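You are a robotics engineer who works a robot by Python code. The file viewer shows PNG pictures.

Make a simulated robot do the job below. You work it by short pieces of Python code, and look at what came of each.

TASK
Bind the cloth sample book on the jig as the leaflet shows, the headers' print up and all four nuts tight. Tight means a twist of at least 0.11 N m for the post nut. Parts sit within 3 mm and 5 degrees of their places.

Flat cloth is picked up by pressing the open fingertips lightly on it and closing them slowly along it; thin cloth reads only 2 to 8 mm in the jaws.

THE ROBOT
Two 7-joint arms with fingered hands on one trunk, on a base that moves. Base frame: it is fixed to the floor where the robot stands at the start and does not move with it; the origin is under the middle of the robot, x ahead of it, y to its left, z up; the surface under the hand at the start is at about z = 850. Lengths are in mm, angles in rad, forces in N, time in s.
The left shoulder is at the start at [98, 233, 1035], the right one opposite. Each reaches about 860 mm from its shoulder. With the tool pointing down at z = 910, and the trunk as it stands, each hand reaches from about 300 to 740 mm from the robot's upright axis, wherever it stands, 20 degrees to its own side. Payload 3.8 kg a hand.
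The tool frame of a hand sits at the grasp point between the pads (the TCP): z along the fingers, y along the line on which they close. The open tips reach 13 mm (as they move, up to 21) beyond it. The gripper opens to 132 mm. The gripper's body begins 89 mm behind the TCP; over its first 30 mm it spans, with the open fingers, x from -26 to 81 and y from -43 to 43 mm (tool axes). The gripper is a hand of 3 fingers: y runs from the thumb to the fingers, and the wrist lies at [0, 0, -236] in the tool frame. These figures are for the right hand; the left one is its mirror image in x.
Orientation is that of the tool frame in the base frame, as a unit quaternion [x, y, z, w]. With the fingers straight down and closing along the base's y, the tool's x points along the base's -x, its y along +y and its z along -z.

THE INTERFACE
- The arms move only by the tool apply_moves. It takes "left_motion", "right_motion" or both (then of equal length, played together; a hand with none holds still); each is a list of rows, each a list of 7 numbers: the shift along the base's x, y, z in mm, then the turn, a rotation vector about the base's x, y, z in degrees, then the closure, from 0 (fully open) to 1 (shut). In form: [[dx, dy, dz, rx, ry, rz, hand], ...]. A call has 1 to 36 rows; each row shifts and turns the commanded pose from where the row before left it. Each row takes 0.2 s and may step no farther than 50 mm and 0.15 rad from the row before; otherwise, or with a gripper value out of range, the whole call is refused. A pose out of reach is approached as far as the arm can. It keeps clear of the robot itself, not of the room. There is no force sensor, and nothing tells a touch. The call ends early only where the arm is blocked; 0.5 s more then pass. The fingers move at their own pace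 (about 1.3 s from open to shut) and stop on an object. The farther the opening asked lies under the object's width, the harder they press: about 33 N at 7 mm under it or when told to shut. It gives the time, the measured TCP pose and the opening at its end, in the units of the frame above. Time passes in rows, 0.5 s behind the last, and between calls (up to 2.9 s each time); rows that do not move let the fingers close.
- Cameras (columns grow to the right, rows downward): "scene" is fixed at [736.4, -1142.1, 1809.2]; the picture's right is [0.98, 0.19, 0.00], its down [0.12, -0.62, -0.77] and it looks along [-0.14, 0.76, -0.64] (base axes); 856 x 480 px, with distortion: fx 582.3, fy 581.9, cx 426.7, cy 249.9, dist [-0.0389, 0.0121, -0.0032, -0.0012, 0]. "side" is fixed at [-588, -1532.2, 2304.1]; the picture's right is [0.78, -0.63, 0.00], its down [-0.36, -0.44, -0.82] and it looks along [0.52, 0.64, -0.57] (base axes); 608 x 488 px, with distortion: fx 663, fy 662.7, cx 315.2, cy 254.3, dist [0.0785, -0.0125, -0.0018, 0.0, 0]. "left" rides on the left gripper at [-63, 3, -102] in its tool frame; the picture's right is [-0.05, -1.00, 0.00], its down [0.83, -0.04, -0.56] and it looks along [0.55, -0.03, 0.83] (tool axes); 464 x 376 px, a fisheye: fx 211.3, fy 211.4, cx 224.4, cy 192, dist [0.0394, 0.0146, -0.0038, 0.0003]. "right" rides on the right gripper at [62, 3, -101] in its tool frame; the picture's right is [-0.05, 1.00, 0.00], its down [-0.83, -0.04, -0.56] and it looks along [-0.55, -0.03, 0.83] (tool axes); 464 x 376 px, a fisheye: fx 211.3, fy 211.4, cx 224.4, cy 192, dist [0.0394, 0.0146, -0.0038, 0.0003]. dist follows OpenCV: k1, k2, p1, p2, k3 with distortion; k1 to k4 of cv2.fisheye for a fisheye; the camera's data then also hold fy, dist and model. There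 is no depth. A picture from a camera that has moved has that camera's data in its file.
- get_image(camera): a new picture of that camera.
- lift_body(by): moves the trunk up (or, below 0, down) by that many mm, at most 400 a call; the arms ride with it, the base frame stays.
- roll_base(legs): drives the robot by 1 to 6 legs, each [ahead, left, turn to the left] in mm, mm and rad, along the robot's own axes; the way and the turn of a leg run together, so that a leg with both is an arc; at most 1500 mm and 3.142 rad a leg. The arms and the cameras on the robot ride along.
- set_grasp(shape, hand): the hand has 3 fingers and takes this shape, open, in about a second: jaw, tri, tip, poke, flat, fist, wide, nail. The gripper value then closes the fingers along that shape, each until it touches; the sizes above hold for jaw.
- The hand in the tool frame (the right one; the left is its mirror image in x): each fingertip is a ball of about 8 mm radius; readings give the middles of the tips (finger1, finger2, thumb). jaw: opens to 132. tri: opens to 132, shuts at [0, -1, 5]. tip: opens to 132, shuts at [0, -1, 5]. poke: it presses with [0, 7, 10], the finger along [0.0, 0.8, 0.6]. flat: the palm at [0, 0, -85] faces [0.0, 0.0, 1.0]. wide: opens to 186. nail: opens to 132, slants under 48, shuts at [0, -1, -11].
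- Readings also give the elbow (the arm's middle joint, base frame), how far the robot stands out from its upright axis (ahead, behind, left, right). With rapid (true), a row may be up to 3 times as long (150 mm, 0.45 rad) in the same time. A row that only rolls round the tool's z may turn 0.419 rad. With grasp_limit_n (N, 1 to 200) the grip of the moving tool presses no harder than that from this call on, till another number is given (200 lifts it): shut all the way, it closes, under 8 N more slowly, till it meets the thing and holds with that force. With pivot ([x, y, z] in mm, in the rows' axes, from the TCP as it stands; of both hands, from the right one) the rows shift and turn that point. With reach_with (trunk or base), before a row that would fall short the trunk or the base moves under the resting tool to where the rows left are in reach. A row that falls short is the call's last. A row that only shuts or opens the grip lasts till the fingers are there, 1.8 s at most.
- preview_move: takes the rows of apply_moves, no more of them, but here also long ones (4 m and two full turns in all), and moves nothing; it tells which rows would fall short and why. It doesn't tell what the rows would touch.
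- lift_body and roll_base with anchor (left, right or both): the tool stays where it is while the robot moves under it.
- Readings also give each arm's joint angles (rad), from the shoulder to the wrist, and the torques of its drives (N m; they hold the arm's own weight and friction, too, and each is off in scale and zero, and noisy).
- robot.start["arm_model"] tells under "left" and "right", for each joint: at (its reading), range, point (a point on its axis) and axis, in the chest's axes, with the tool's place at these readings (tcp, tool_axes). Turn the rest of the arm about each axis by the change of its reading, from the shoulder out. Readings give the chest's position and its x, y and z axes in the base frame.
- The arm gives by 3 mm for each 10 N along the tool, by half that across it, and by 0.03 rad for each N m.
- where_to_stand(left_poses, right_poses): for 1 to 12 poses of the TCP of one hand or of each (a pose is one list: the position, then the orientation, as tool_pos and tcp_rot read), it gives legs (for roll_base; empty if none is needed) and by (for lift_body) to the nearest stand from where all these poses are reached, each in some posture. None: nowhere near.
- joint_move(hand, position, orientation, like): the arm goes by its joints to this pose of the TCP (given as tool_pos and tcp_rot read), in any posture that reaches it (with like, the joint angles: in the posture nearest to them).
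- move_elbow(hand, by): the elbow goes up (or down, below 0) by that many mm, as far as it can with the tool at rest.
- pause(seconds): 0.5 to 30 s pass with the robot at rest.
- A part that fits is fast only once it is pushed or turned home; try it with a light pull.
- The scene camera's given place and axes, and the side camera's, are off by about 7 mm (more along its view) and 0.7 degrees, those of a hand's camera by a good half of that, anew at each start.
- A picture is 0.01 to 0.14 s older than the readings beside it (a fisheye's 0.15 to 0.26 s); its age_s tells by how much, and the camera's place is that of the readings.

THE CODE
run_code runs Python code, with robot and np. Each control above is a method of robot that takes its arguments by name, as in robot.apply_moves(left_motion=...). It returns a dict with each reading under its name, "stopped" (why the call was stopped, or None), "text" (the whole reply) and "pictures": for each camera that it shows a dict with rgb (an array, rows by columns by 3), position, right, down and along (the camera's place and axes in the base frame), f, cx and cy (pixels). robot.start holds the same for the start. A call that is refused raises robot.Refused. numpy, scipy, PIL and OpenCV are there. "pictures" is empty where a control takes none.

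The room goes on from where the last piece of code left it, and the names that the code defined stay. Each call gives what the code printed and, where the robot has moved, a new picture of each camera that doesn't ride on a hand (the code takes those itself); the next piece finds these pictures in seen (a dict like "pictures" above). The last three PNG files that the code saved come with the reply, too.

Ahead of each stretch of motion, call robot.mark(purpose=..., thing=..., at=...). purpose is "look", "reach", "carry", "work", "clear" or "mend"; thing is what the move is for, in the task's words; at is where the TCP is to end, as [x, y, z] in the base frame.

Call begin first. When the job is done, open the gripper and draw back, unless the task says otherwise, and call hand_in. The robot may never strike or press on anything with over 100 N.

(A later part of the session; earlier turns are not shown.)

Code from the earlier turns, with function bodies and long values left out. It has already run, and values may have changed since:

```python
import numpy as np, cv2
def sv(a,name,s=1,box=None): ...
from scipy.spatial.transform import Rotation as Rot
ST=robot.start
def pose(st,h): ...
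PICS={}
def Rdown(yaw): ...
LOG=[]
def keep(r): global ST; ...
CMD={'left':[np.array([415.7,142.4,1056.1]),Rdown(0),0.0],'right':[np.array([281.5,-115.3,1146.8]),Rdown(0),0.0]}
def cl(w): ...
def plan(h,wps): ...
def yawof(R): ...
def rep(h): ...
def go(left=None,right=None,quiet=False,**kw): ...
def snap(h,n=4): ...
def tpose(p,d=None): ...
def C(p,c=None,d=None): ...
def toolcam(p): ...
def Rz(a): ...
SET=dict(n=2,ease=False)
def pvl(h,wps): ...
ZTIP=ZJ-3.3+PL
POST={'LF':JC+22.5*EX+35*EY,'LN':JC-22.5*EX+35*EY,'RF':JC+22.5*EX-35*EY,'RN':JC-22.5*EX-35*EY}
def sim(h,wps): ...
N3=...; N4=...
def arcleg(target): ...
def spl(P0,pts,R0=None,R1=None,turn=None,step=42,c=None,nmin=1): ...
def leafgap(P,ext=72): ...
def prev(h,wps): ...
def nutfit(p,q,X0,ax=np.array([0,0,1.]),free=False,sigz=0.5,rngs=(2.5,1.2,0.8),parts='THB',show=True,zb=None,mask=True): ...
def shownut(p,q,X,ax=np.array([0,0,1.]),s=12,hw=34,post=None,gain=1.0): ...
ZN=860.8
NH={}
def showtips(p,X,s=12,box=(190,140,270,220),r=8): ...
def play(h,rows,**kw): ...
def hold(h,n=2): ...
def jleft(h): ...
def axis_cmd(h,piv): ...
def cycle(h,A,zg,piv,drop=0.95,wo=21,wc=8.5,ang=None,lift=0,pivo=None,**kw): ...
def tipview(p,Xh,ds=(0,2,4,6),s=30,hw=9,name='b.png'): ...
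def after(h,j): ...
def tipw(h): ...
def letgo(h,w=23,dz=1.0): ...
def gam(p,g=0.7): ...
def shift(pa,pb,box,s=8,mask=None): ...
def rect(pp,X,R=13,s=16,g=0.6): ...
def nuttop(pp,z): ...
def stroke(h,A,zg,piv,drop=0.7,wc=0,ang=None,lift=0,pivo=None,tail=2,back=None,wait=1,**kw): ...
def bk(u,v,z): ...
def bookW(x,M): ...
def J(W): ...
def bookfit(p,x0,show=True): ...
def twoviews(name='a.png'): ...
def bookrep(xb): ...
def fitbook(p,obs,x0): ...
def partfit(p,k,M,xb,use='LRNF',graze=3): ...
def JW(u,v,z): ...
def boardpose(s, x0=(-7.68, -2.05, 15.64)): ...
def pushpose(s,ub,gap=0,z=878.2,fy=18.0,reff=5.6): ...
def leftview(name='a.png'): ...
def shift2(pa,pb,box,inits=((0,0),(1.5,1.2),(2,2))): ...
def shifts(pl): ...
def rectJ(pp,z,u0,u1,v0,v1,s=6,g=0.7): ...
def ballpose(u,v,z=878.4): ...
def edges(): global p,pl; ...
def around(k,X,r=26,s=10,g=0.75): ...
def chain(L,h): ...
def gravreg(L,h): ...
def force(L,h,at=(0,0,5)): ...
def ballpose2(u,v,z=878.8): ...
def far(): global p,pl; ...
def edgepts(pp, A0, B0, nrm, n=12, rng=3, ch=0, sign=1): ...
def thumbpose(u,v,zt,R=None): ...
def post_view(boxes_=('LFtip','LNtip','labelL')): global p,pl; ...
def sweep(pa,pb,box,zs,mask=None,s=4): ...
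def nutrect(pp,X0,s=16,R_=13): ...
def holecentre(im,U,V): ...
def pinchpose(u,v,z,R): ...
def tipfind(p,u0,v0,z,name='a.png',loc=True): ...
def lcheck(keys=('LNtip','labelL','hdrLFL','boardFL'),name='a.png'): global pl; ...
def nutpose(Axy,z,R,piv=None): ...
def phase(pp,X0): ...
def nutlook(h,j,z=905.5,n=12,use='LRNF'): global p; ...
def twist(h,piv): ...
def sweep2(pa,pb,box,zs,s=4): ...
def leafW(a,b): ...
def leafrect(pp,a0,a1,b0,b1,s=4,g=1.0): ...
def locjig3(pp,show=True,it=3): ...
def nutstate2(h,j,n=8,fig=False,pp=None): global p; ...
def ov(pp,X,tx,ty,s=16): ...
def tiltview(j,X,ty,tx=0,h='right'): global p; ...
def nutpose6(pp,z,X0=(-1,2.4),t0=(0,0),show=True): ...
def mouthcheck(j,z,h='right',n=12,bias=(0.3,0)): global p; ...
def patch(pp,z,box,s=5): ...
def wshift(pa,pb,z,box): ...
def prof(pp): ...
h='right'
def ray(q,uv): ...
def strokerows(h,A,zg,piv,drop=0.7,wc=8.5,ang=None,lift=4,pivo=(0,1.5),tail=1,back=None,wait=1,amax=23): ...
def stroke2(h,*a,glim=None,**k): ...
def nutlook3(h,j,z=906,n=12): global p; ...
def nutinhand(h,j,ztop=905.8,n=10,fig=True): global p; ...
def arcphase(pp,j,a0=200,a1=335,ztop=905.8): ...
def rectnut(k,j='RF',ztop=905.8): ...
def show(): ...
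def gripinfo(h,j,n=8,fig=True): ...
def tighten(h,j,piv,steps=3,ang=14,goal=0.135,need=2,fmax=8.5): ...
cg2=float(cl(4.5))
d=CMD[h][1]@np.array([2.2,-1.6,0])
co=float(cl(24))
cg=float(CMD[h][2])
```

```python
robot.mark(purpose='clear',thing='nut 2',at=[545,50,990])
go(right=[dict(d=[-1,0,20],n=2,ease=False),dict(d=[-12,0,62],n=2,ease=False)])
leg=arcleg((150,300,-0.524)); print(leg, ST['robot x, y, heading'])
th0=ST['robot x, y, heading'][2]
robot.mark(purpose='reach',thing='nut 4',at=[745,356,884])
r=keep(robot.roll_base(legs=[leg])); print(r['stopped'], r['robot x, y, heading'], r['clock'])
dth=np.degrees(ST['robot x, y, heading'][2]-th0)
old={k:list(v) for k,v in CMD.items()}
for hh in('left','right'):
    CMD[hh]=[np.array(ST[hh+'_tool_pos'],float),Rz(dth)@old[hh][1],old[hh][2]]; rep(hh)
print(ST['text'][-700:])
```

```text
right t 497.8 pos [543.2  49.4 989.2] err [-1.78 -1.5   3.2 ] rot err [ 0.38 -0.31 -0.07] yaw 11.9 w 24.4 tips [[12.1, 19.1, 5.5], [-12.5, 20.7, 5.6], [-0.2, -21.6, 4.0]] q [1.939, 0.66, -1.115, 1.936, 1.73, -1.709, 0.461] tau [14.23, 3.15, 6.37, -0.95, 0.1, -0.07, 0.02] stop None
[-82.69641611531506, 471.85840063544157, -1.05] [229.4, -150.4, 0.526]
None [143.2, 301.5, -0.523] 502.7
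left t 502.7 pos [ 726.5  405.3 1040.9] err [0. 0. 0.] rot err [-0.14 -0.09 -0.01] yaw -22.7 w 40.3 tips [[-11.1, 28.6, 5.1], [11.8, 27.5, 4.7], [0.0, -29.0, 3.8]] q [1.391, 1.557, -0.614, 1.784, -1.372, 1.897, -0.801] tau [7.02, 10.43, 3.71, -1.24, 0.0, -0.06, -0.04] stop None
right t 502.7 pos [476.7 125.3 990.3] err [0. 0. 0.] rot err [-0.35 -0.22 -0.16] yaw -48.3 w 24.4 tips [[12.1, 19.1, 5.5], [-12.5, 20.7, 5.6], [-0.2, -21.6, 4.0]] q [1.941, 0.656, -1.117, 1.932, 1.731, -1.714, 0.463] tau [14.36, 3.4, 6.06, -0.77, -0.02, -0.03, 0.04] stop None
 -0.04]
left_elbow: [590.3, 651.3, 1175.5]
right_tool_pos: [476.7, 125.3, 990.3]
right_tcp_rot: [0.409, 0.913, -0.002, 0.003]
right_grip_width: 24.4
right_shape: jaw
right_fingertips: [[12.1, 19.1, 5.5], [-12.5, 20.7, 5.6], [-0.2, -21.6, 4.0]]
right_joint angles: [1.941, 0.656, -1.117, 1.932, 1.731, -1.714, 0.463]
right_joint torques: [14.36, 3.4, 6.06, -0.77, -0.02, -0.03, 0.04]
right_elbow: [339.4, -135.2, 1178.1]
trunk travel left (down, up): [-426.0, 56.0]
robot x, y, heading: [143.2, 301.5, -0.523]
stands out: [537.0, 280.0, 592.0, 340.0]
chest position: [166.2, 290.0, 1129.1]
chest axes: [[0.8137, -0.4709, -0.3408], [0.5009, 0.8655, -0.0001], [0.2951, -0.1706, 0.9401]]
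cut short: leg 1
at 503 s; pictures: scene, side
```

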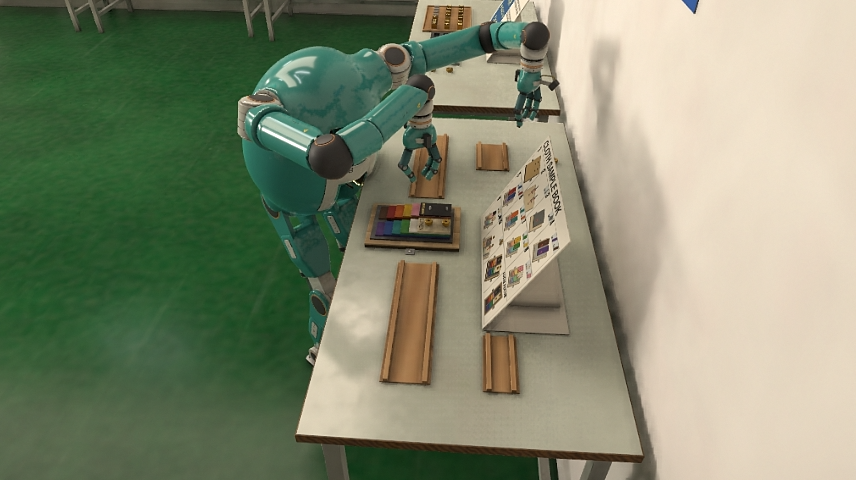

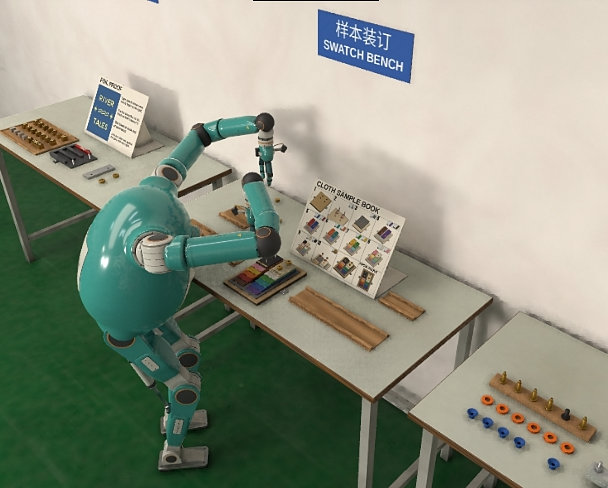

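```python
print(ST['text'][:600]); print({k:v for k,v in ST.items() if k in('stopped','cut short')})
for k in ST['text'].split('\n'):
    if 'allow' in k: print(k)
print([ (L['clock'],L.get('cut short')) for L in LOG if 'cut short' in L])
print(jleft('left'))
for nm,P_ in(('N4',np.r_[N4[:2],866]),('N3',np.r_[N3[:2],866]),('LF',np.r_[POST['LF'][:2],906]),('LN',np.r_[POST['LN'][:2],906])):
    for yw in(-22,40,100):
        print(nm,yw,end=': '); pvl('left',[dict(P=P_+[0,0,100],turn=yw+22.7),dict(P=P_)])
pp=snap('left',6); sv(gam(pp,0.8)['rgb'],'a.png',2)
```

```text
clock: 502.7
left_tool_pos: [726.5, 405.3, 1040.9]
left_tcp_rot: [0.197, 0.98, 0.0, -0.002]
left_grip_width: 40.3
left_shape: jaw
left_fingertips: [[-11.1, 28.6, 5.1], [11.8, 27.5, 4.7], [0.0, -29.0, 3.8]]
left_joint angles: [1.391, 1.557, -0.614, 1.784, -1.372, 1.897, -0.801]
left_joint torques: [7.02, 10.43, 3.71, -1.24, 0.0, -0.06, -0.04]
left_elbow: [590.3, 651.3, 1175.5]
right_tool_pos: [476.7, 125.3, 990.3]
right_tcp_rot: [0.409, 0.913, -0.002, 0.003]
right_grip_width: 24.4
right_shape: jaw
right_fingertips: [[12.1, 19.1, 5.5], [-12.5, 20.7, 5.6], [-0.2, -21.6, 4.0]]
right_joint angles: 
{'stopped': None, 'cut short': 'leg 1'}
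[(502.7, 'leg 1')]
(np.float64(120.26384119795978), np.float64(212.05167997791767))
N4 -22: every row is in reach
left fingertips at the last pose, as now bent (base frame): [[766.0, 377.0, 860.0], [744.0, 386.0, 860.0], [734.0, 329.0, 861.0]]
N4 40: every row is in reach
left fingertips at the last pose, as now bent (base frame): [[736.0, 385.0, 860.0], [717.0, 370.0, 860.0], [763.0, 334.0, 861.0]]
N4 100: every row is in reach
left fingertips at the last pose, as now bent (base frame): [[715.0, 363.0, 860.0], [719.0, 339.0, 860.0], [773.0, 361.0, 861.0]]
N3 -22: every row is in reach
left fingertips at the last pose, as now bent (base frame): [[862.0, 520.0, 860.0], [840.0, 529.0, 860.0], [830.0, 471.0, 861.0]]
N3 40: every row is in reach
left fingertips at the last pose, as now bent (base frame): [[832.0, 527.0, 860.0], [813.0, 512.0, 860.0], [859.0, 476.0, 861.0]]
N3 100: every row is in reach
left fingertips at the last pose, as now bent (base frame): [[811.0, 505.0, 860.0], [815.0, 482.0, 860.0], [869.0, 503.0, 861.0]]
LF -22: left hand would fall short: row 2 (row 2: the arm would meet the other arm; short by 3.0 mm and 0.0 rad; another posture of the arm reaches the last pose; with reach_with the robot looks for a place from which the rows are in reach)
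left fingertips at the last pose, as now bent (base frame): [[574.0, 144.0, 900.0], [552.0, 153.0, 900.0], [542.0, 96.0, 901.0]]
LF 40: left hand would fall short: row 2 (row 2: the arm would meet the other arm; short by 86.0 mm and 0.0 rad; the last pose is in reach with the trunk moved by 50.0 mm; with reach_with the robot looks for a place from which the rows are in reach)
left fingertips at the last pose, as now bent (base frame): [[544.0, 152.0, 900.0], [525.0, 137.0, 900.0], [571.0, 101.0, 901.0]]
LF 100: left hand would fall short: row 1, 2 (row 1: the arm would meet the other arm; short by 4.0 mm and 0.017 rad; the last pose is in reach with the trunk moved by 50.0 mm; with reach_with the robot looks for a place from which the rows are in reach)
left fingertips at the last pose, as now bent (base frame): [[523.0, 130.0, 900.0], [527.0, 106.0, 900.0], [581.0, 128.0, 901.0]]
LN -22: left hand would fall short: row 1, 2 (row 1: the arm would meet the other arm; short by 57.0 mm and 0.0 rad; the last pose is in reach with the trunk moved by -250.0 mm; with reach_with the robot looks for a place from which the rows are in reach)
left fingertips at the last pose, as now bent (base frame): [[530.0, 139.0, 900.0], [507.0, 148.0, 900.0], [497.0, 90.0, 901.0]]
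LN 40: left hand would fall short: row 1, 2 (row 1: the arm would meet the other arm; short by 57.0 mm and 0.175 rad; the last pose is in reach with the trunk moved by -300.0 mm; with reach_with the robot looks for a place from which the rows are in reach)
left fingertips at the last pose, as now bent (base frame): [[499.0, 146.0, 900.0], [481.0, 131.0, 900.0], [527.0, 95.0, 901.0]]
LN 100: left hand would fall short: row 1, 2 (row 1: the arm would meet the other arm; short by 58.0 mm and 0.332 rad; the last pose is in reach with the trunk moved by -250.0 mm; with reach_with the robot looks for a place from which the rows are in reach)
left fingertips at the last pose, as now bent (base frame): [[478.0, 124.0, 900.0], [482.0, 101.0, 900.0], [537.0, 122.0, 901.0]]
at 503 s; pictures: scene, side, a.png
```

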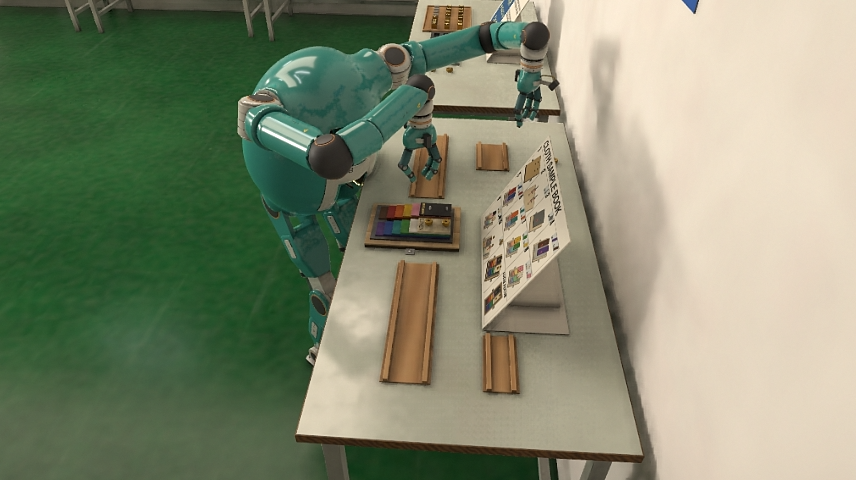

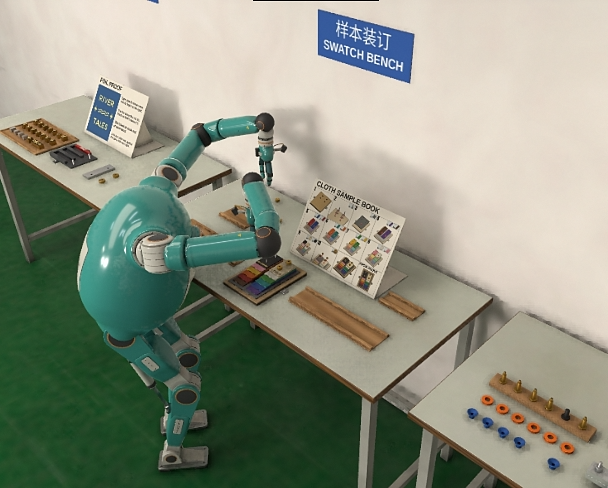

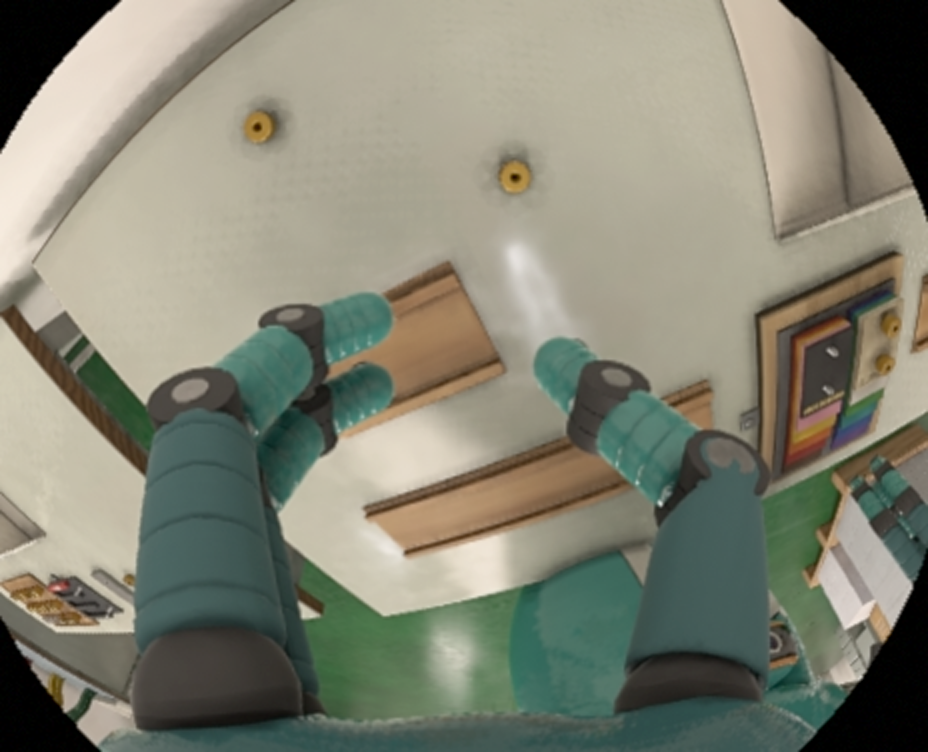

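```python
for hh in('left','right'):
    pts,axs,fr,tcp=chain(ST,hh); R_=pose(ST,hh)[1]; print(hh,np.sign(axs[6]@R_[:,2]),ST[hh+'_joint angles'][6], [j['range'] for j in robot.start['arm_model'][hh]['joints']] if 'joints' in robot.start['arm_model'][hh] else type(robot.start['arm_model'][hh]))
# history of left j7 vs yaw
for L in LOG[::6]:
    try: print(L['clock'],np.round(L['left_tool_pos']),'yaw %.0f'%yawof(Rot.from_quat(L['left_tcp_rot']).as_matrix()),'head %.0f'%np.degrees(L['robot x, y, heading'][2]),L['left_joint angles'])
    except Exception as e: pass
s0=PICS['S0']['rgb'].astype(float); s1=seen['scene']['rgb'].astype(float)
```

```text
left -1.0 -0.801 <class 'dict'>
right 1.0 0.463 <class 'dict'>
0.9 [ 416.  142. 1056.] yaw -0 head -0 [2.318, 1.147, -0.935, 1.862, -1.049, 2.011, -0.15]
9.9 [330. 260. 917.] yaw 20 head -0 [2.098, 1.792, -1.094, 2.461, -1.08, 1.625, -0.023]
17.2 [505. 112. 899.] yaw 32 head -0 [2.176, 0.991, -1.237, 1.752, -1.388, 1.777, 0.244]
23.1 [504. 112. 932.] yaw 32 head -0 [2.264, 1.007, -1.276, 1.723, -1.319, 1.789, 0.222]
33.4 [546. 122. 903.] yaw 0 head -0 [2.166, 1.005, -1.248, 1.655, -1.449, 1.724, -0.422]
42.2 [639. 464. 948.] yaw 97 head -0 [2.21, 1.199, -1.354, 0.635, -1.513, 1.827, 0.061]
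51.4 [639. 464. 948.] yaw 97 head -0 [2.192, 1.201, -1.354, 0.644, -1.508, 1.817, 0.066]
61.4 [639. 463. 948.] yaw 97 head -0 [2.199, 1.201, -1.354, 0.641, -1.51, 1.82, 0.065]
71.5 [632. 496. 898.] yaw 98 head -0 [2.07, 1.267, -1.333, 0.702, -1.489, 1.726, 0.044]
81.9 [480.  78. 874.] yaw 7 head -0 [2.121, 0.974, -1.253, 1.836, -1.374, 1.641, -0.093]
90.4 [460. 331. 898.] yaw 8 head -0 [1.967, 1.688, -1.173, 1.983, -1.292, 1.649, -0.654]
100.9 [435. 482. 889.] yaw 7 head -0 [1.84, 1.979, -1.253, 1.813, -1.283, 1.557, -1.147]
111.6 [481. 113. 912.] yaw 7 head -0 [2.154, 1.075, -1.199, 1.861, -1.326, 1.716, -0.145]
121.8 [424. 558. 888.] yaw 7 head -0 [1.752, 2.037, -1.246, 1.623, -1.26, 1.546, -1.401]
134.3 [498.  45. 906.] yaw 7 head -0 [2.182, 0.864, -1.215, 1.691, -1.372, 1.707, -0.106]
144.6 [462. 256. 889.] yaw 7 head -0 [1.993, 1.51, -1.155, 2.035, -1.314, 1.653, -0.428]
154.9 [462. 255. 899.] yaw 7 head -0 [1.988, 1.499, -1.14, 2.025, -1.309, 1.669, -0.426]
163.9 [510.  47. 896.] yaw 8 head -0 [2.175, 0.86, -1.23, 1.667, -1.395, 1.696, -0.126]
175.5 [443. 409. 898.] yaw 7 head -0 [1.831, 1.876, -1.131, 1.936, -1.278, 1.606, -0.902]
187.3 [450. 382. 940.] yaw 7 head -0 [1.941, 1.792, -1.07, 1.897, -1.243, 1.759, -0.812]
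201.0 [ 424.  404. 1040.] yaw 37 head 30 [1.395, 1.559, -0.611, 1.784, -1.37, 1.901, -0.801]
210.9 [ 424.  404. 1040.] yaw 37 head 30 [1.393, 1.559, -0.613, 1.784, -1.37, 1.899, -0.801]
223.7 [ 424.  404. 1040.] yaw 37 head 30 [1.389, 1.555, -0.616, 1.784, -1.374, 1.895, -0.803]
239.2 [ 424.  404. 1040.] yaw 37 head 30 [1.391, 1.557, -0.614, 1.784, -1.372, 1.897, -0.801]
271.8 [ 424.  404. 1040.] yaw 37 head 30 [1.391, 1.557, -0.614, 1.784, -1.372, 1.899, -0.801]
287.0 [ 424.  404. 1040.] yaw 37 head 30 [1.391, 1.557, -0.614, 1.784, -1.372, 1.899, -0.801]
303.5 [ 424.  405. 1040.] yaw 37 head 30 [1.388, 1.555, -0.616, 1.784, -1.374, 1.895, -0.803]
317.6 [ 424.  404. 1040.] yaw 37 head 30 [1.393, 1.557, -0.613, 1.784, -1.37, 1.899, -0.801]
329.4 [ 423.  403. 1040.] yaw 37 head 30 [1.389, 1.555, -0.616, 1.784, -1.374, 1.897, -0.801]
357.4 [ 424.  405. 1040.] yaw 37 head 30 [1.395, 1.559, -0.613, 1.784, -1.37, 1.901, -0.801]
366.0 [ 425.  405. 1040.] yaw 37 head 30 [1.391, 1.557, -0.614, 1.784, -1.372, 1.899, -0.801]
379.4 [ 424.  405. 1040.] yaw 37 head 30 [1.393, 1.557, -0.613, 1.784, -1.372, 1.899, -0.801]
389.7 [ 424.  405. 1040.] yaw 37 head 30 [1.391, 1.557, -0.614, 1.784, -1.372, 1.899, -0.801]
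395.3 [ 424.  405. 1041.] yaw 37 head 30 [1.393, 1.557, -0.614, 1.784, -1.372, 1.899, -0.801]
411.2 [ 424.  405. 1040.] yaw 37 head 30 [1.393, 1.557, -0.614, 1.784, -1.372, 1.899, -0.801]
440.7 [ 424.  405. 1040.] yaw 37 head 30 [1.391, 1.557, -0.614, 1.784, -1.372, 1.897, -0.801]
448.2 [ 424.  405. 1041.] yaw 37 head 30 [1.391, 1.557, -0.614, 1.784, -1.372, 1.897, -0.801]
456.5 [ 424.  404. 1041.] yaw 37 head 30 [1.393, 1.557, -0.613, 1.784, -1.37, 1.899, -0.801]
461.3 [ 427.  405. 1039.] yaw 37 head 30 [1.393, 1.557, -0.613, 1.784, -1.372, 1.899, -0.801]
470.3 [ 424.  405. 1040.] yaw 37 head 30 [1.393, 1.559, -0.613, 1.784, -1.37, 1.901, -0.801]
478.9 [ 425.  406. 1040.] yaw 37 head 30 [1.393, 1.557, -0.614, 1.784, -1.372, 1.899, -0.801]
485.9 [ 425.  405. 1041.] yaw 37 head 30 [1.391, 1.557, -0.614, 1.784, -1.372, 1.899, -0.801]
493.0 [ 424.  404. 1039.] yaw 37 head 30 [1.389, 1.555, -0.616, 1.784, -1.374, 1.897, -0.801]
at 503 s; pictures: none, as the robot has not moved
```

```python
def hit(q,uv,z):
    d=ray(q,uv); o=np.array(q['position']); return o+d*(z-o[2])/d[2]
q=C(pp)
print('nut4',hit(q,(257.2,88.5),860.8),'nut3',hit(q,(128.7,63.7),860.8))
print('table far edge',[hit(q,uv,850.8).round() for uv in((17,131),(75,57),(145,2))])
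X4=nutfit(pp,q,hit(q,(257.2,88.5),860.8),sigz=0.02); X3=nutfit(pp,q,hit(q,(128.7,63.7),860.8),sigz=0.02)
```

```text
nut4 [743.43 360.03 860.8 ] nut3 [836.39 501.32 860.8 ]
table far edge [array([861., 775., 851.]), array([891., 577., 851.]), array([903., 452., 851.])]
nut [743.52 359.52 860.8 ]  {'T': (57, -0.2, 0.43), 'H': (30, -0.47, 0.47), 'B': (18, -0.41, 0.72)}
nut [837.45 501.56 860.8 ]  {'T': (57, -0.09, 0.11), 'H': (30, -0.35, 0.35), 'B': (15, 0.91, 0.91)}
at 503 s; pictures: none, as the robot has not moved
```

```python
h='left'; N4=np.array([744.0,358.3,860.8]); N3=np.array([838.5,500.5,860.8])
robot.mark(purpose='reach',thing='nut 4',at=[744,358,884])
Rl=Rdown(60); Tl=np.r_[N4[:2]-(Rl@[0,2,0])[:2],884]
wl=[dict(P=Tl,R=Rl,c=cl(36),astep=8.4)]; wr=[dict(P=[400,-130,995],R=Rdown(5),n=10)]
o=robot.preview_move(left_motion=plan('left',wl),right_motion=plan('right',wr)); print(len(plan('left',wl)),len(plan('right',wr)),o['text'])
if 'every row' in o['text']:
    go(left=wl,right=wr)
    p=snap(h,10); P,R=tpose(p); X=nutfit(p,C(p),N4,sigz=0.02); print('TCP',P,'nut in hand',R.T@(X-P)); sv(np.hstack([shownut(p,C(p),X,s=8),cv2.resize(p['rgb'],(671,544))]),'a.png')
```

```text
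11 11 every row is in reach
left fingertips at the last pose, as now bent (base frame): [[727.0, 381.0, 878.0], [715.0, 361.0, 878.0], [770.0, 343.0, 879.0]]
right fingertips at the last pose, as now bent (base frame): [[387.0, -112.0, 990.0], [411.0, -109.0, 990.0], [402.0, -151.0, 991.0]]
left t 505.3 pos [747.2 357.9 884.1] err [1.47 0.6  0.1 ] rot err [-0.16  0.04  0.36] yaw 60.4 w 36.9 tips [[-11.7, 26.2, 5.3], [12.0, 26.9, 5.4], [0.6, -26.7, 4.2]] q [1.272, 1.388, -0.867, 1.759, -1.595, 1.571, 0.675] tau [8.81, 11.17, 4.67, 0.55, 0.09, 0.01, -0.1] stop None
right t 505.3 pos [ 398.9 -128.7  995.3] err [-1.1  1.3  0.3] rot err [ 0.36 -0.44 -0.07] yaw 4.9 w 24.4 tips [[12.1, 19.1, 5.5], [-12.5, 20.7, 5.6], [-0.2, -21.6, 4.0]] q [1.599, 1.368, -0.897, 2.03, 1.77, -1.744, -1.114] tau [12.04, 4.49, 5.82, -0.61, -0.08, -0.16, 0.08] stop None
nut [743.12 359.29 860.8 ]  {'T': (54, 0.01, 0.32), 'H': (30, -0.22, 0.3), 'B': (14, -0.73, 0.87)}
TCP [746.85 357.7  884.37] nut in hand [ 0.4   4.03 23.57]
at 505 s; pictures: scene, side, a.png
```

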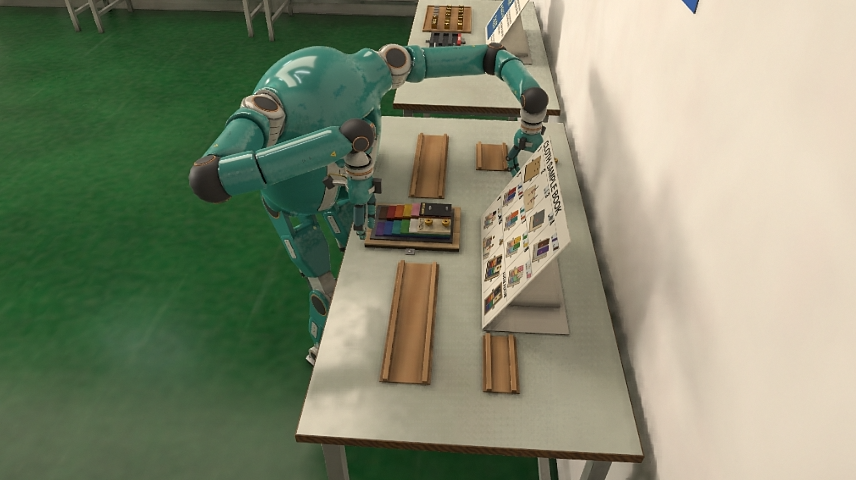

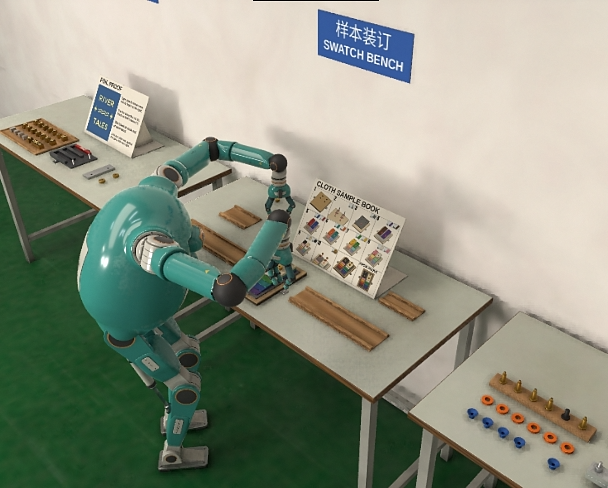

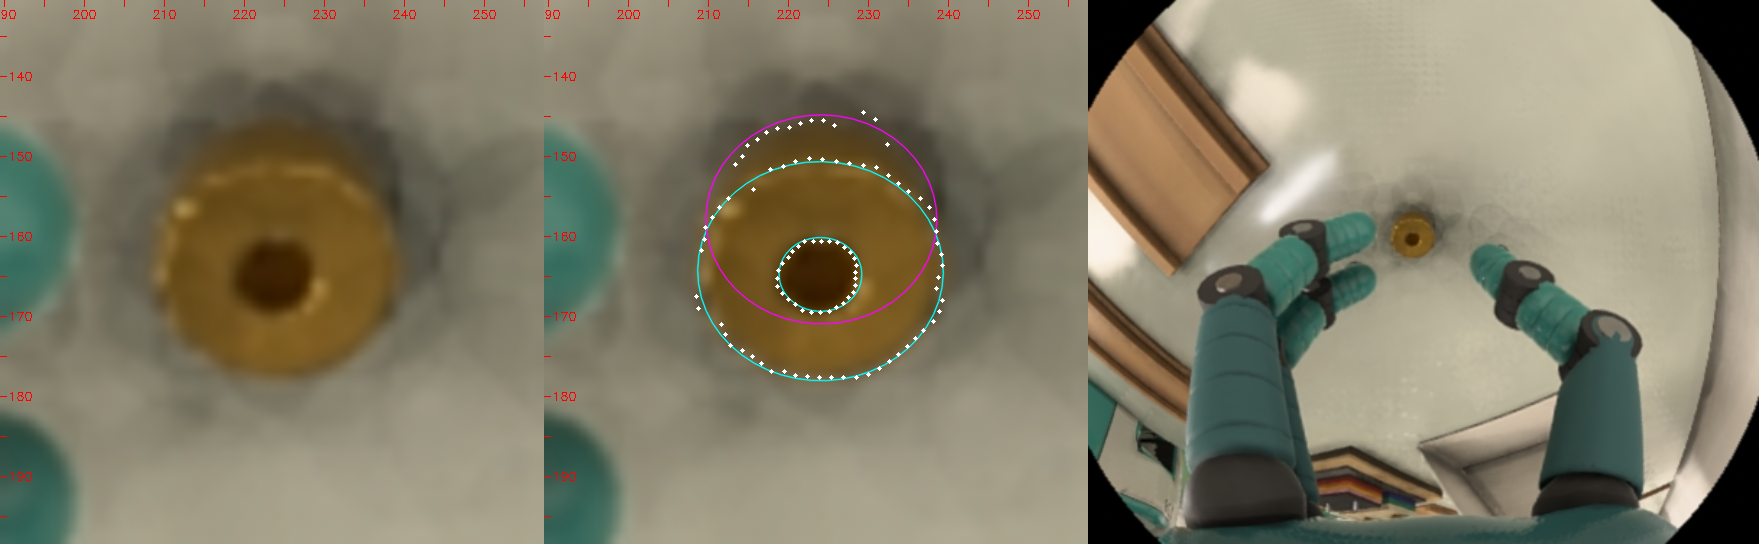

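```python
d=CMD[h][1]@np.array([0.4,2.0,19.6]); c0=float(CMD[h][2])
rows=[[float(x) for x in np.r_[d*f,0,0,0,c0+(float(cl(28))-c0)*s_]] for f,s_ in((0.35,0.3),(0.45,0.7),(0.2,1))]+[[0,0,0,0,0,0,float(cl(28))]]
r=play(h,rows); rep(h)
p=snap(h,10); P,R=tpose(p); X=nutfit(p,C(p),X,sigz=0.02); print('TCP',P,'nut in hand',R.T@(X-P),force(ST,h)); sv(np.hstack([shownut(p,C(p),X,s=8),cv2.resize(p['rgb'],(671,544))]),'a.png')
sv(showtips(p,R.T@(X-P),7,box=(170,130,285,235)),'b.png')
```

```text
left t 506.6 pos [743.  356.8 864.8] err [-0.8  -1.15  0.4 ] rot err [-0.1  -0.06  0.16] yaw 60.2 w 27.5 tips [[-11.6, 22.2, 4.7], [11.3, 21.1, 5.4], [-0.5, -22.8, 4.4]] q [1.237, 1.381, -0.878, 1.77, -1.621, 1.532, 0.681] tau [8.21, 9.96, 3.6, -0.02, 0.04, 0.05, -0.04] stop None
nut [742.34 356.83 860.8 ]  {'T': (57, 0.3, 0.4), 'H': (30, -0.25, 0.29), 'B': (22, 0.17, 0.32)}
TCP [743.12 357.56 865.19] nut in hand [1.01 0.32 4.39] (array([-0.4, -0.1, -1.7]), array([-0.01, -1.18, -1.05, -0.28,  0.08,  0.05, -0.03]))
at 507 s; pictures: scene, side, a.png, b.png
```

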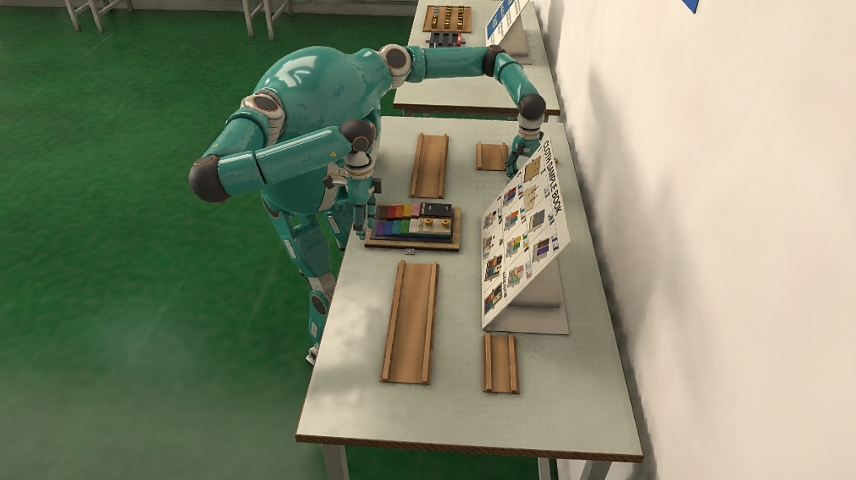

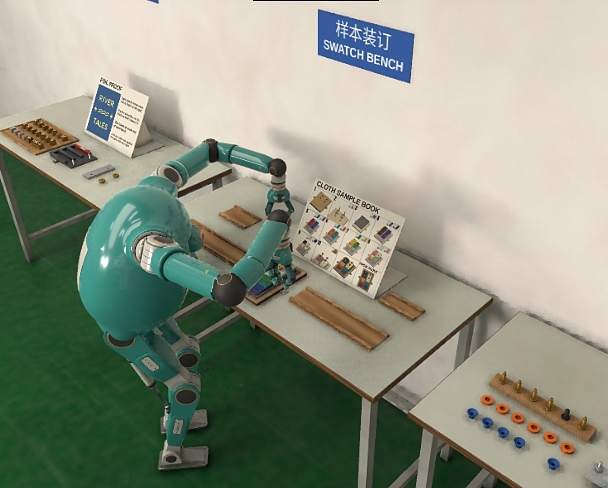

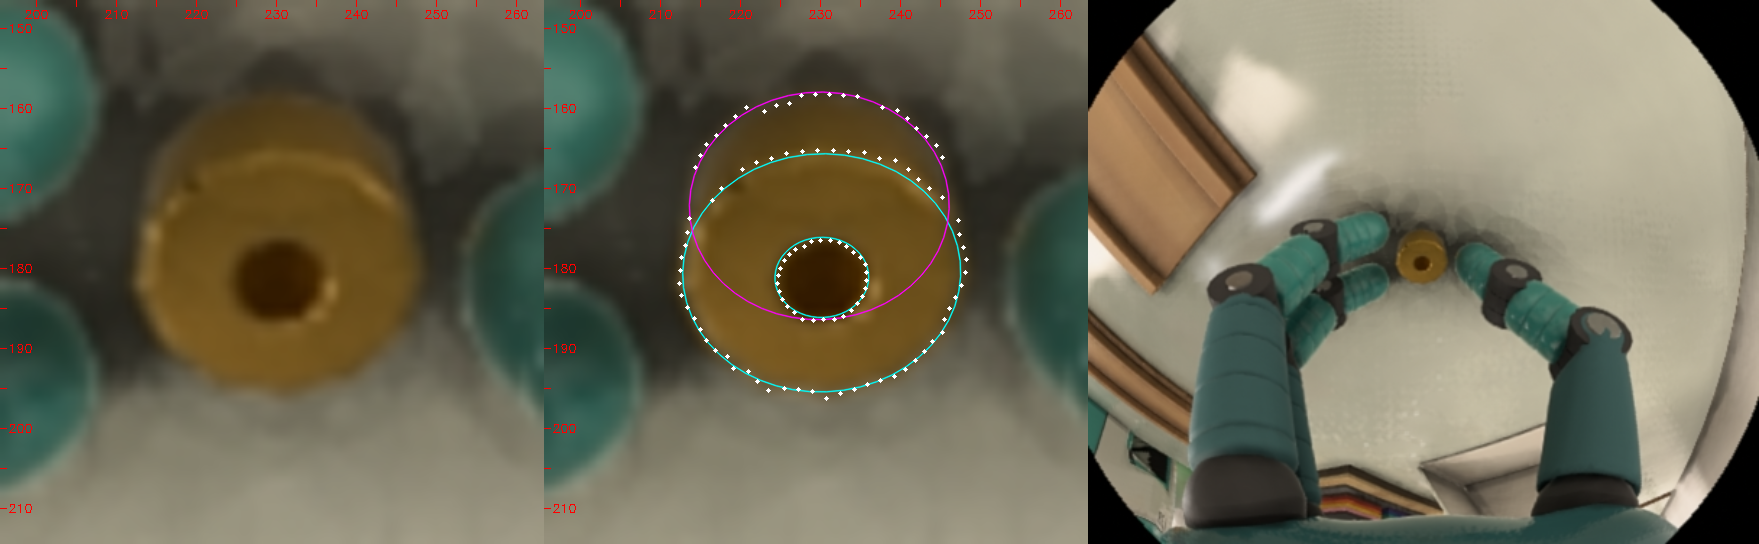

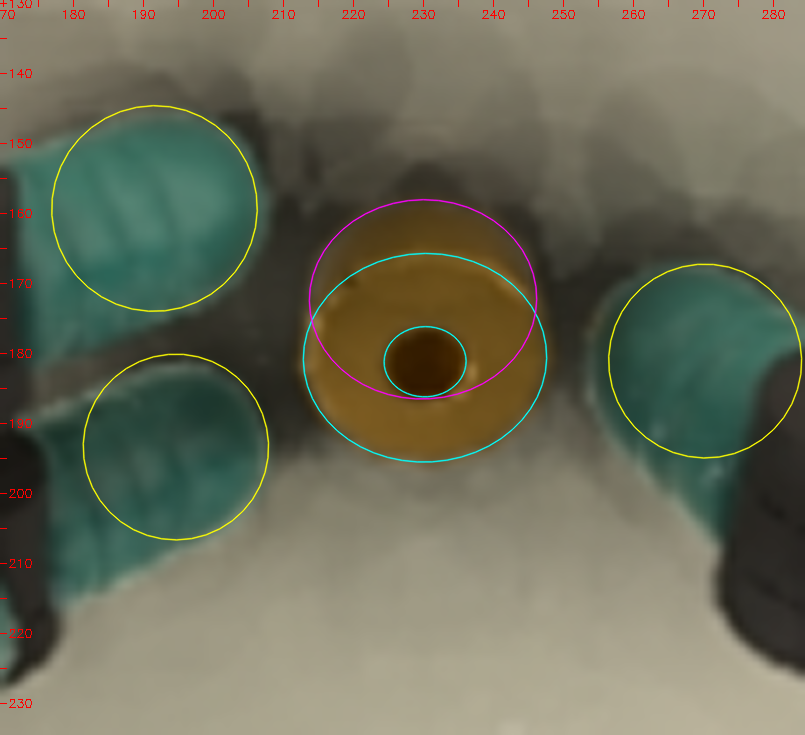

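```python
d=CMD[h][1]@np.array([0.5,-1.2,1.0]); c0=float(CMD[h][2]); cg=float(cl(8.5))
r=play(h,[[float(x) for x in np.r_[d,0,0,0,c0]]]+[[0,0,0,0,0,0,cg]]*3,grasp_limit_n=10); rep(h)
p=snap(h,10); P,R=tpose(p); X=nutfit(p,C(p),X,sigz=0.02,parts='H',mask=False); Xg=R.T@(X-P); print('TCP',P,'nut in hand',Xg,force(ST,h))
a1=showtips(p,Xg,7,box=(170,130,285,235)); pg=p
robot.mark(purpose='carry',thing='nut 4 to the far left post',at=[553,123,917])
r=play(h,[[0,0,6,0,0,0,cg],[0,0,10,0,0,0,cg],[0,0,12,0,0,0,cg]]); rep(h)
p=snap(h,10); Xh=nutfit(p,toolcam(p),Xg,ax=np.array([0,0,-1.]),sigz=0.02,parts='H',mask=False); nutpose6(p,Xg[2],X0=Xh[:2])
sv(np.hstack([a1,showtips(p,Xh,7,box=(170,130,285,235))]),'b.png')
```

```text
left t 508.1 pos [744.6 357.7 862.5] err [ 0.01  0.78 -0.9 ] rot err [-0.1  -0.06  0.16] yaw 60.2 w 16.0 tips [[-11.8, 15.3, 3.6], [11.8, 11.8, 3.8], [0.0, -12.0, 2.1]] q [1.239, 1.375, -0.88, 1.765, -1.625, 1.532, 0.679] tau [7.83, 10.0, 3.21, -0.25, -0.07, -0.04, -0.09] stop None
nut [741.36 359.41 860.8 ]  {'H': (30, -0.11, 0.11)}
TCP [744.76 357.95 863.41] nut in hand [0.42 3.68 2.61] (array([ 0.2, -0.2, -3.1]), array([-0.43, -1.07, -1.44, -0.54, -0.03, -0.04, -0.08]))
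left t 509.1 pos [744.2 358.  891.6] err [-0.39  1.08  0.2 ] rot err [-0.1  -0.06  0.16] yaw 60.2 w 14.7 tips [[-11.4, 16.1, 5.4], [11.8, 11.8, 3.8], [-0.3, -12.8, 2.8]] q [1.278, 1.396, -0.855, 1.773, -1.587, 1.585, 0.681] tau [8.83, 10.36, 4.06, -0.62, 0.06, 0.01, -0.1] stop None
nut [0.63 4.19 2.61]  {'H': (30, -0.11, 0.11)}
L290 top [0.56 4.15] tilt [3.89 0.36] dr [0.05 0.04] mouth [ 0.63  3.47 12.58] n [('T', 10), ('H', 24), ('B', 15)]
at 509 s; pictures: scene, side, b.png
```

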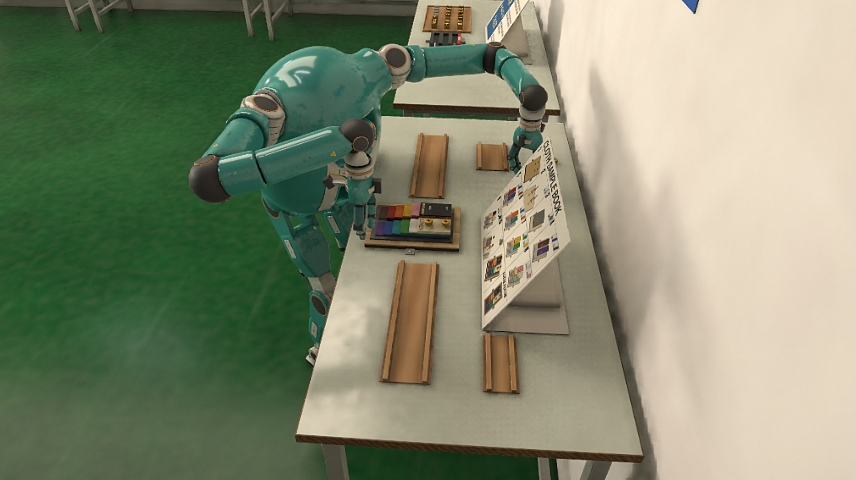

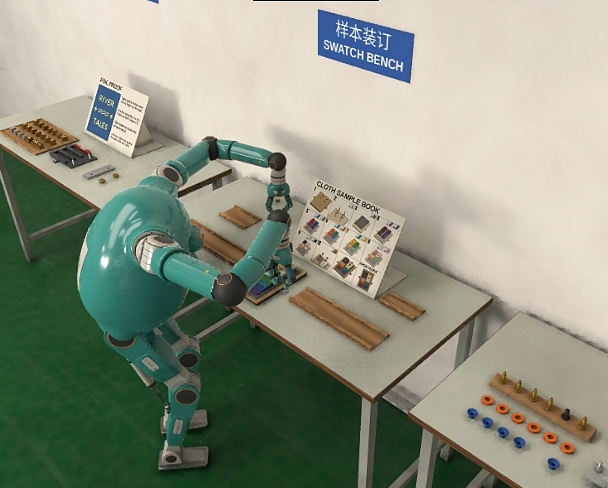

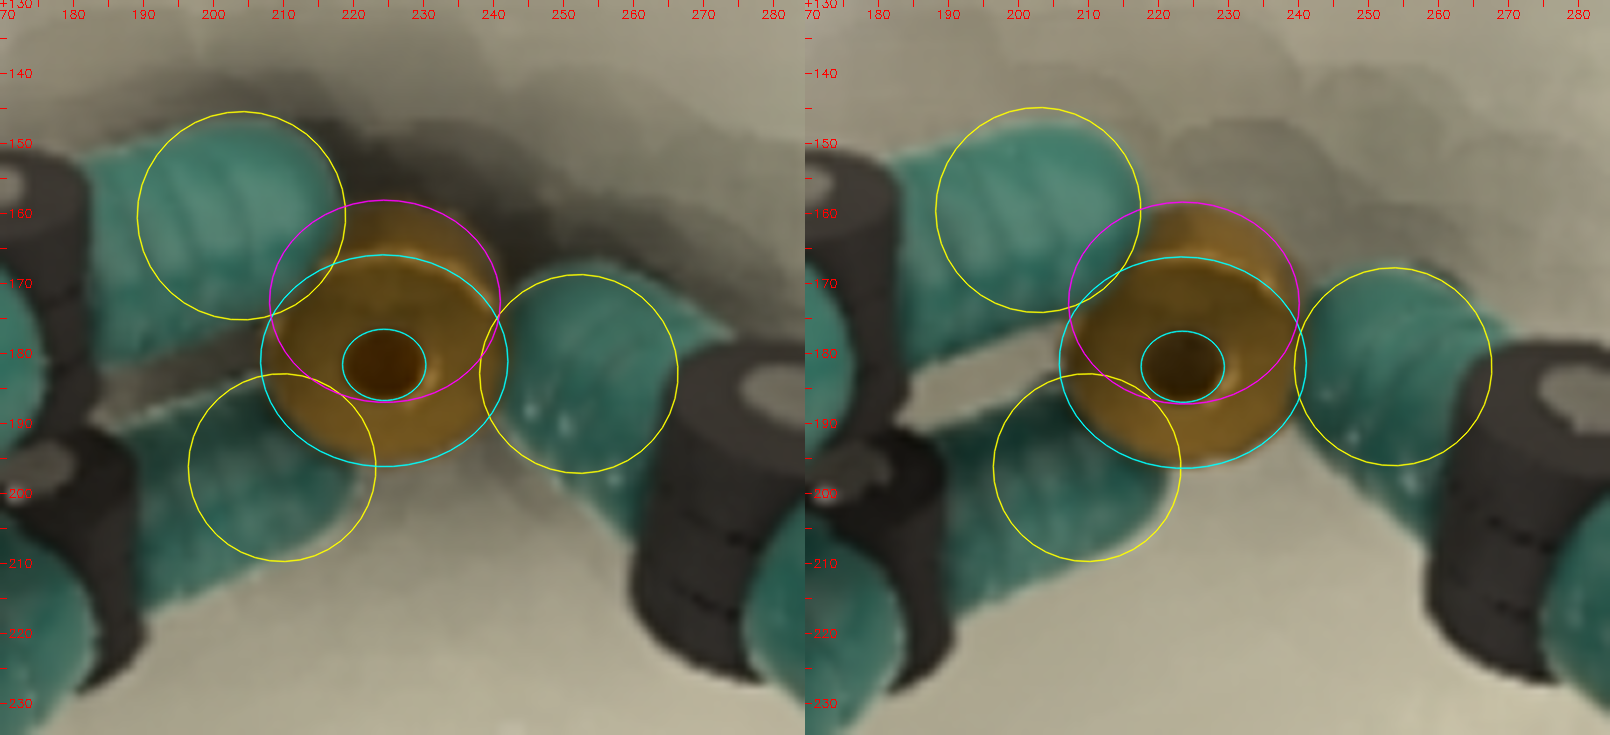

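```python
Xh=nutfit(p,toolcam(p),np.array([-1.3,4.1,-0.6]),ax=np.array([0,0,-1.]),sigz=0.02,parts='H',mask=False); NH['left']=Xh.copy()
P0,R0,c0=CMD[h]; R1=Rdown(138); T=np.r_[POST['LF'][:2],ZTIP+6+10]-R1@Xh
wp=spl(P0,[[700,335,925],[600,255,940],[T[0]+2,T[1]+22,T[2]+14],T],R0=R0,turn=138-yawof(R0),step=36)
S=sim(h,wp); print(len(S),T,'leaf gap',min(leafgap(x) for x in S), np.round(S[:,2]))
wp+= [dict(n=1)]
prev(h,wp)
```

```text
nut [-1.35  4.27 -0.6 ]  {'H': (30, -0.3, 0.3)}
10 [556.84 125.34 916.71] leaf gap 36.85051778040202 [913. 926. 932. 937. 939. 940. 939. 936. 932. 917.]
11 rows: every row is in reach
left fingertips at the last pose, as now bent (base frame): [[537.0, 121.0, 911.0], [557.0, 108.0, 912.0], [564.0, 134.0, 913.0]]
at 509 s; pictures: scene, side
```

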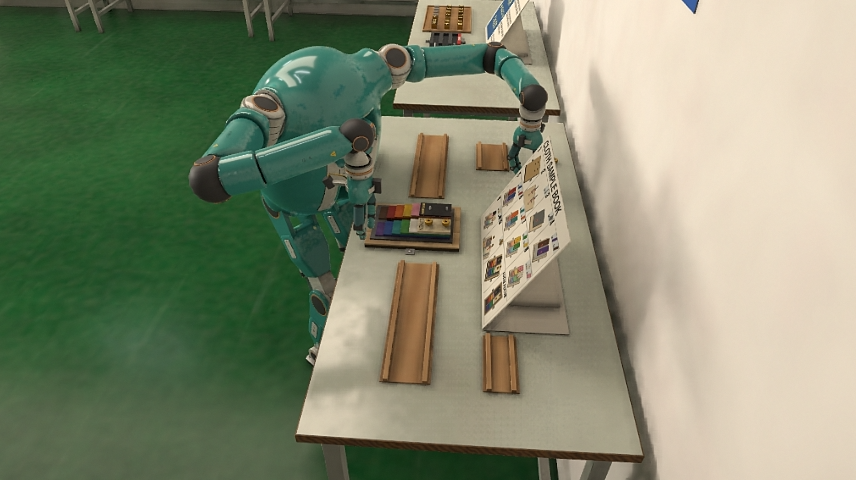

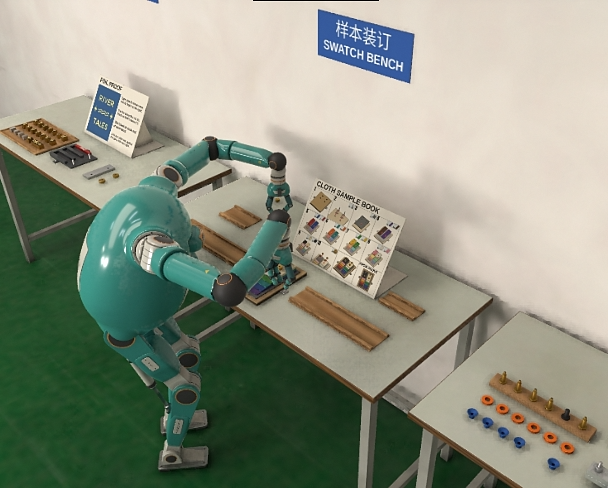

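```python
T=T+[0,0,3]
wp=spl(P0,[[700,335,925],[600,255,942],[T[0]+2,T[1]+22,T[2]+14],T+[0.3,3,3]],R0=R0,turn=138-yawof(R0),step=36)+[dict(P=T,n=1)]
go(left=wp)
p=snap(h,12); locjig3(p); P,R=tpose(p); print('TCP',P,'true-cmd',P-CMD[h][0],'post in hand',R.T@(np.r_[POST['LF'][:2],ZTIP]-P), jleft(h))
Xh=nutfit(p,toolcam(p),NH[h],ax=np.array([0,0,-1.]),sigz=0.02,parts='H',mask=False); nutpose6(p,-0.6,X0=Xh[:2])
sv(gam(p,0.8)['rgb'],'a.png',2); sv(showtips(p,Xh,7,box=(170,120,285,235)),'b.png')
```

```text
left t 511.7 pos [557.3 126.  918.9] err [ 0.46  0.66 -0.81] rot err [ 0.15  0.07 -0.2 ] yaw 137.8 w 14.1 tips [[-12.0, 14.8, 4.3], [11.8, 11.8, 3.8], [-0.5, -13.1, 3.0]] q [1.686, 0.777, -1.082, 1.862, -1.609, 1.716, 2.791] tau [10.83, 6.06, 4.19, 0.43, -0.07, -0.06, -0.08] stop None
  locjig3 L291 d [ 0.37 -0.14 -0.88] [ 0.01  0.01 -0.05] n LRFN [np.int64(30), np.int64(20), np.int64(42), np.int64(0)] res px 0.14 TCP [557.23 126.03 918.46]
TCP [557.23 126.03 918.46] true-cmd [ 0.4   0.69 -1.25] post in hand [-1.12  5.08 17.15] (np.float64(326.0702812089515), np.float64(6.245239966925972))
nut [-1.29  3.32 -0.6 ]  {'H': (30, -0.31, 0.31)}
L291 top [-1.36  3.27] tilt [ 0.85 -0.48] dr [-0.23 -0.08] mouth [-1.44  3.12  9.4 ] n [('T', 8), ('H', 26), ('B', 11)]
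at 512 s; pictures: scene, side, a.png, b.png
```

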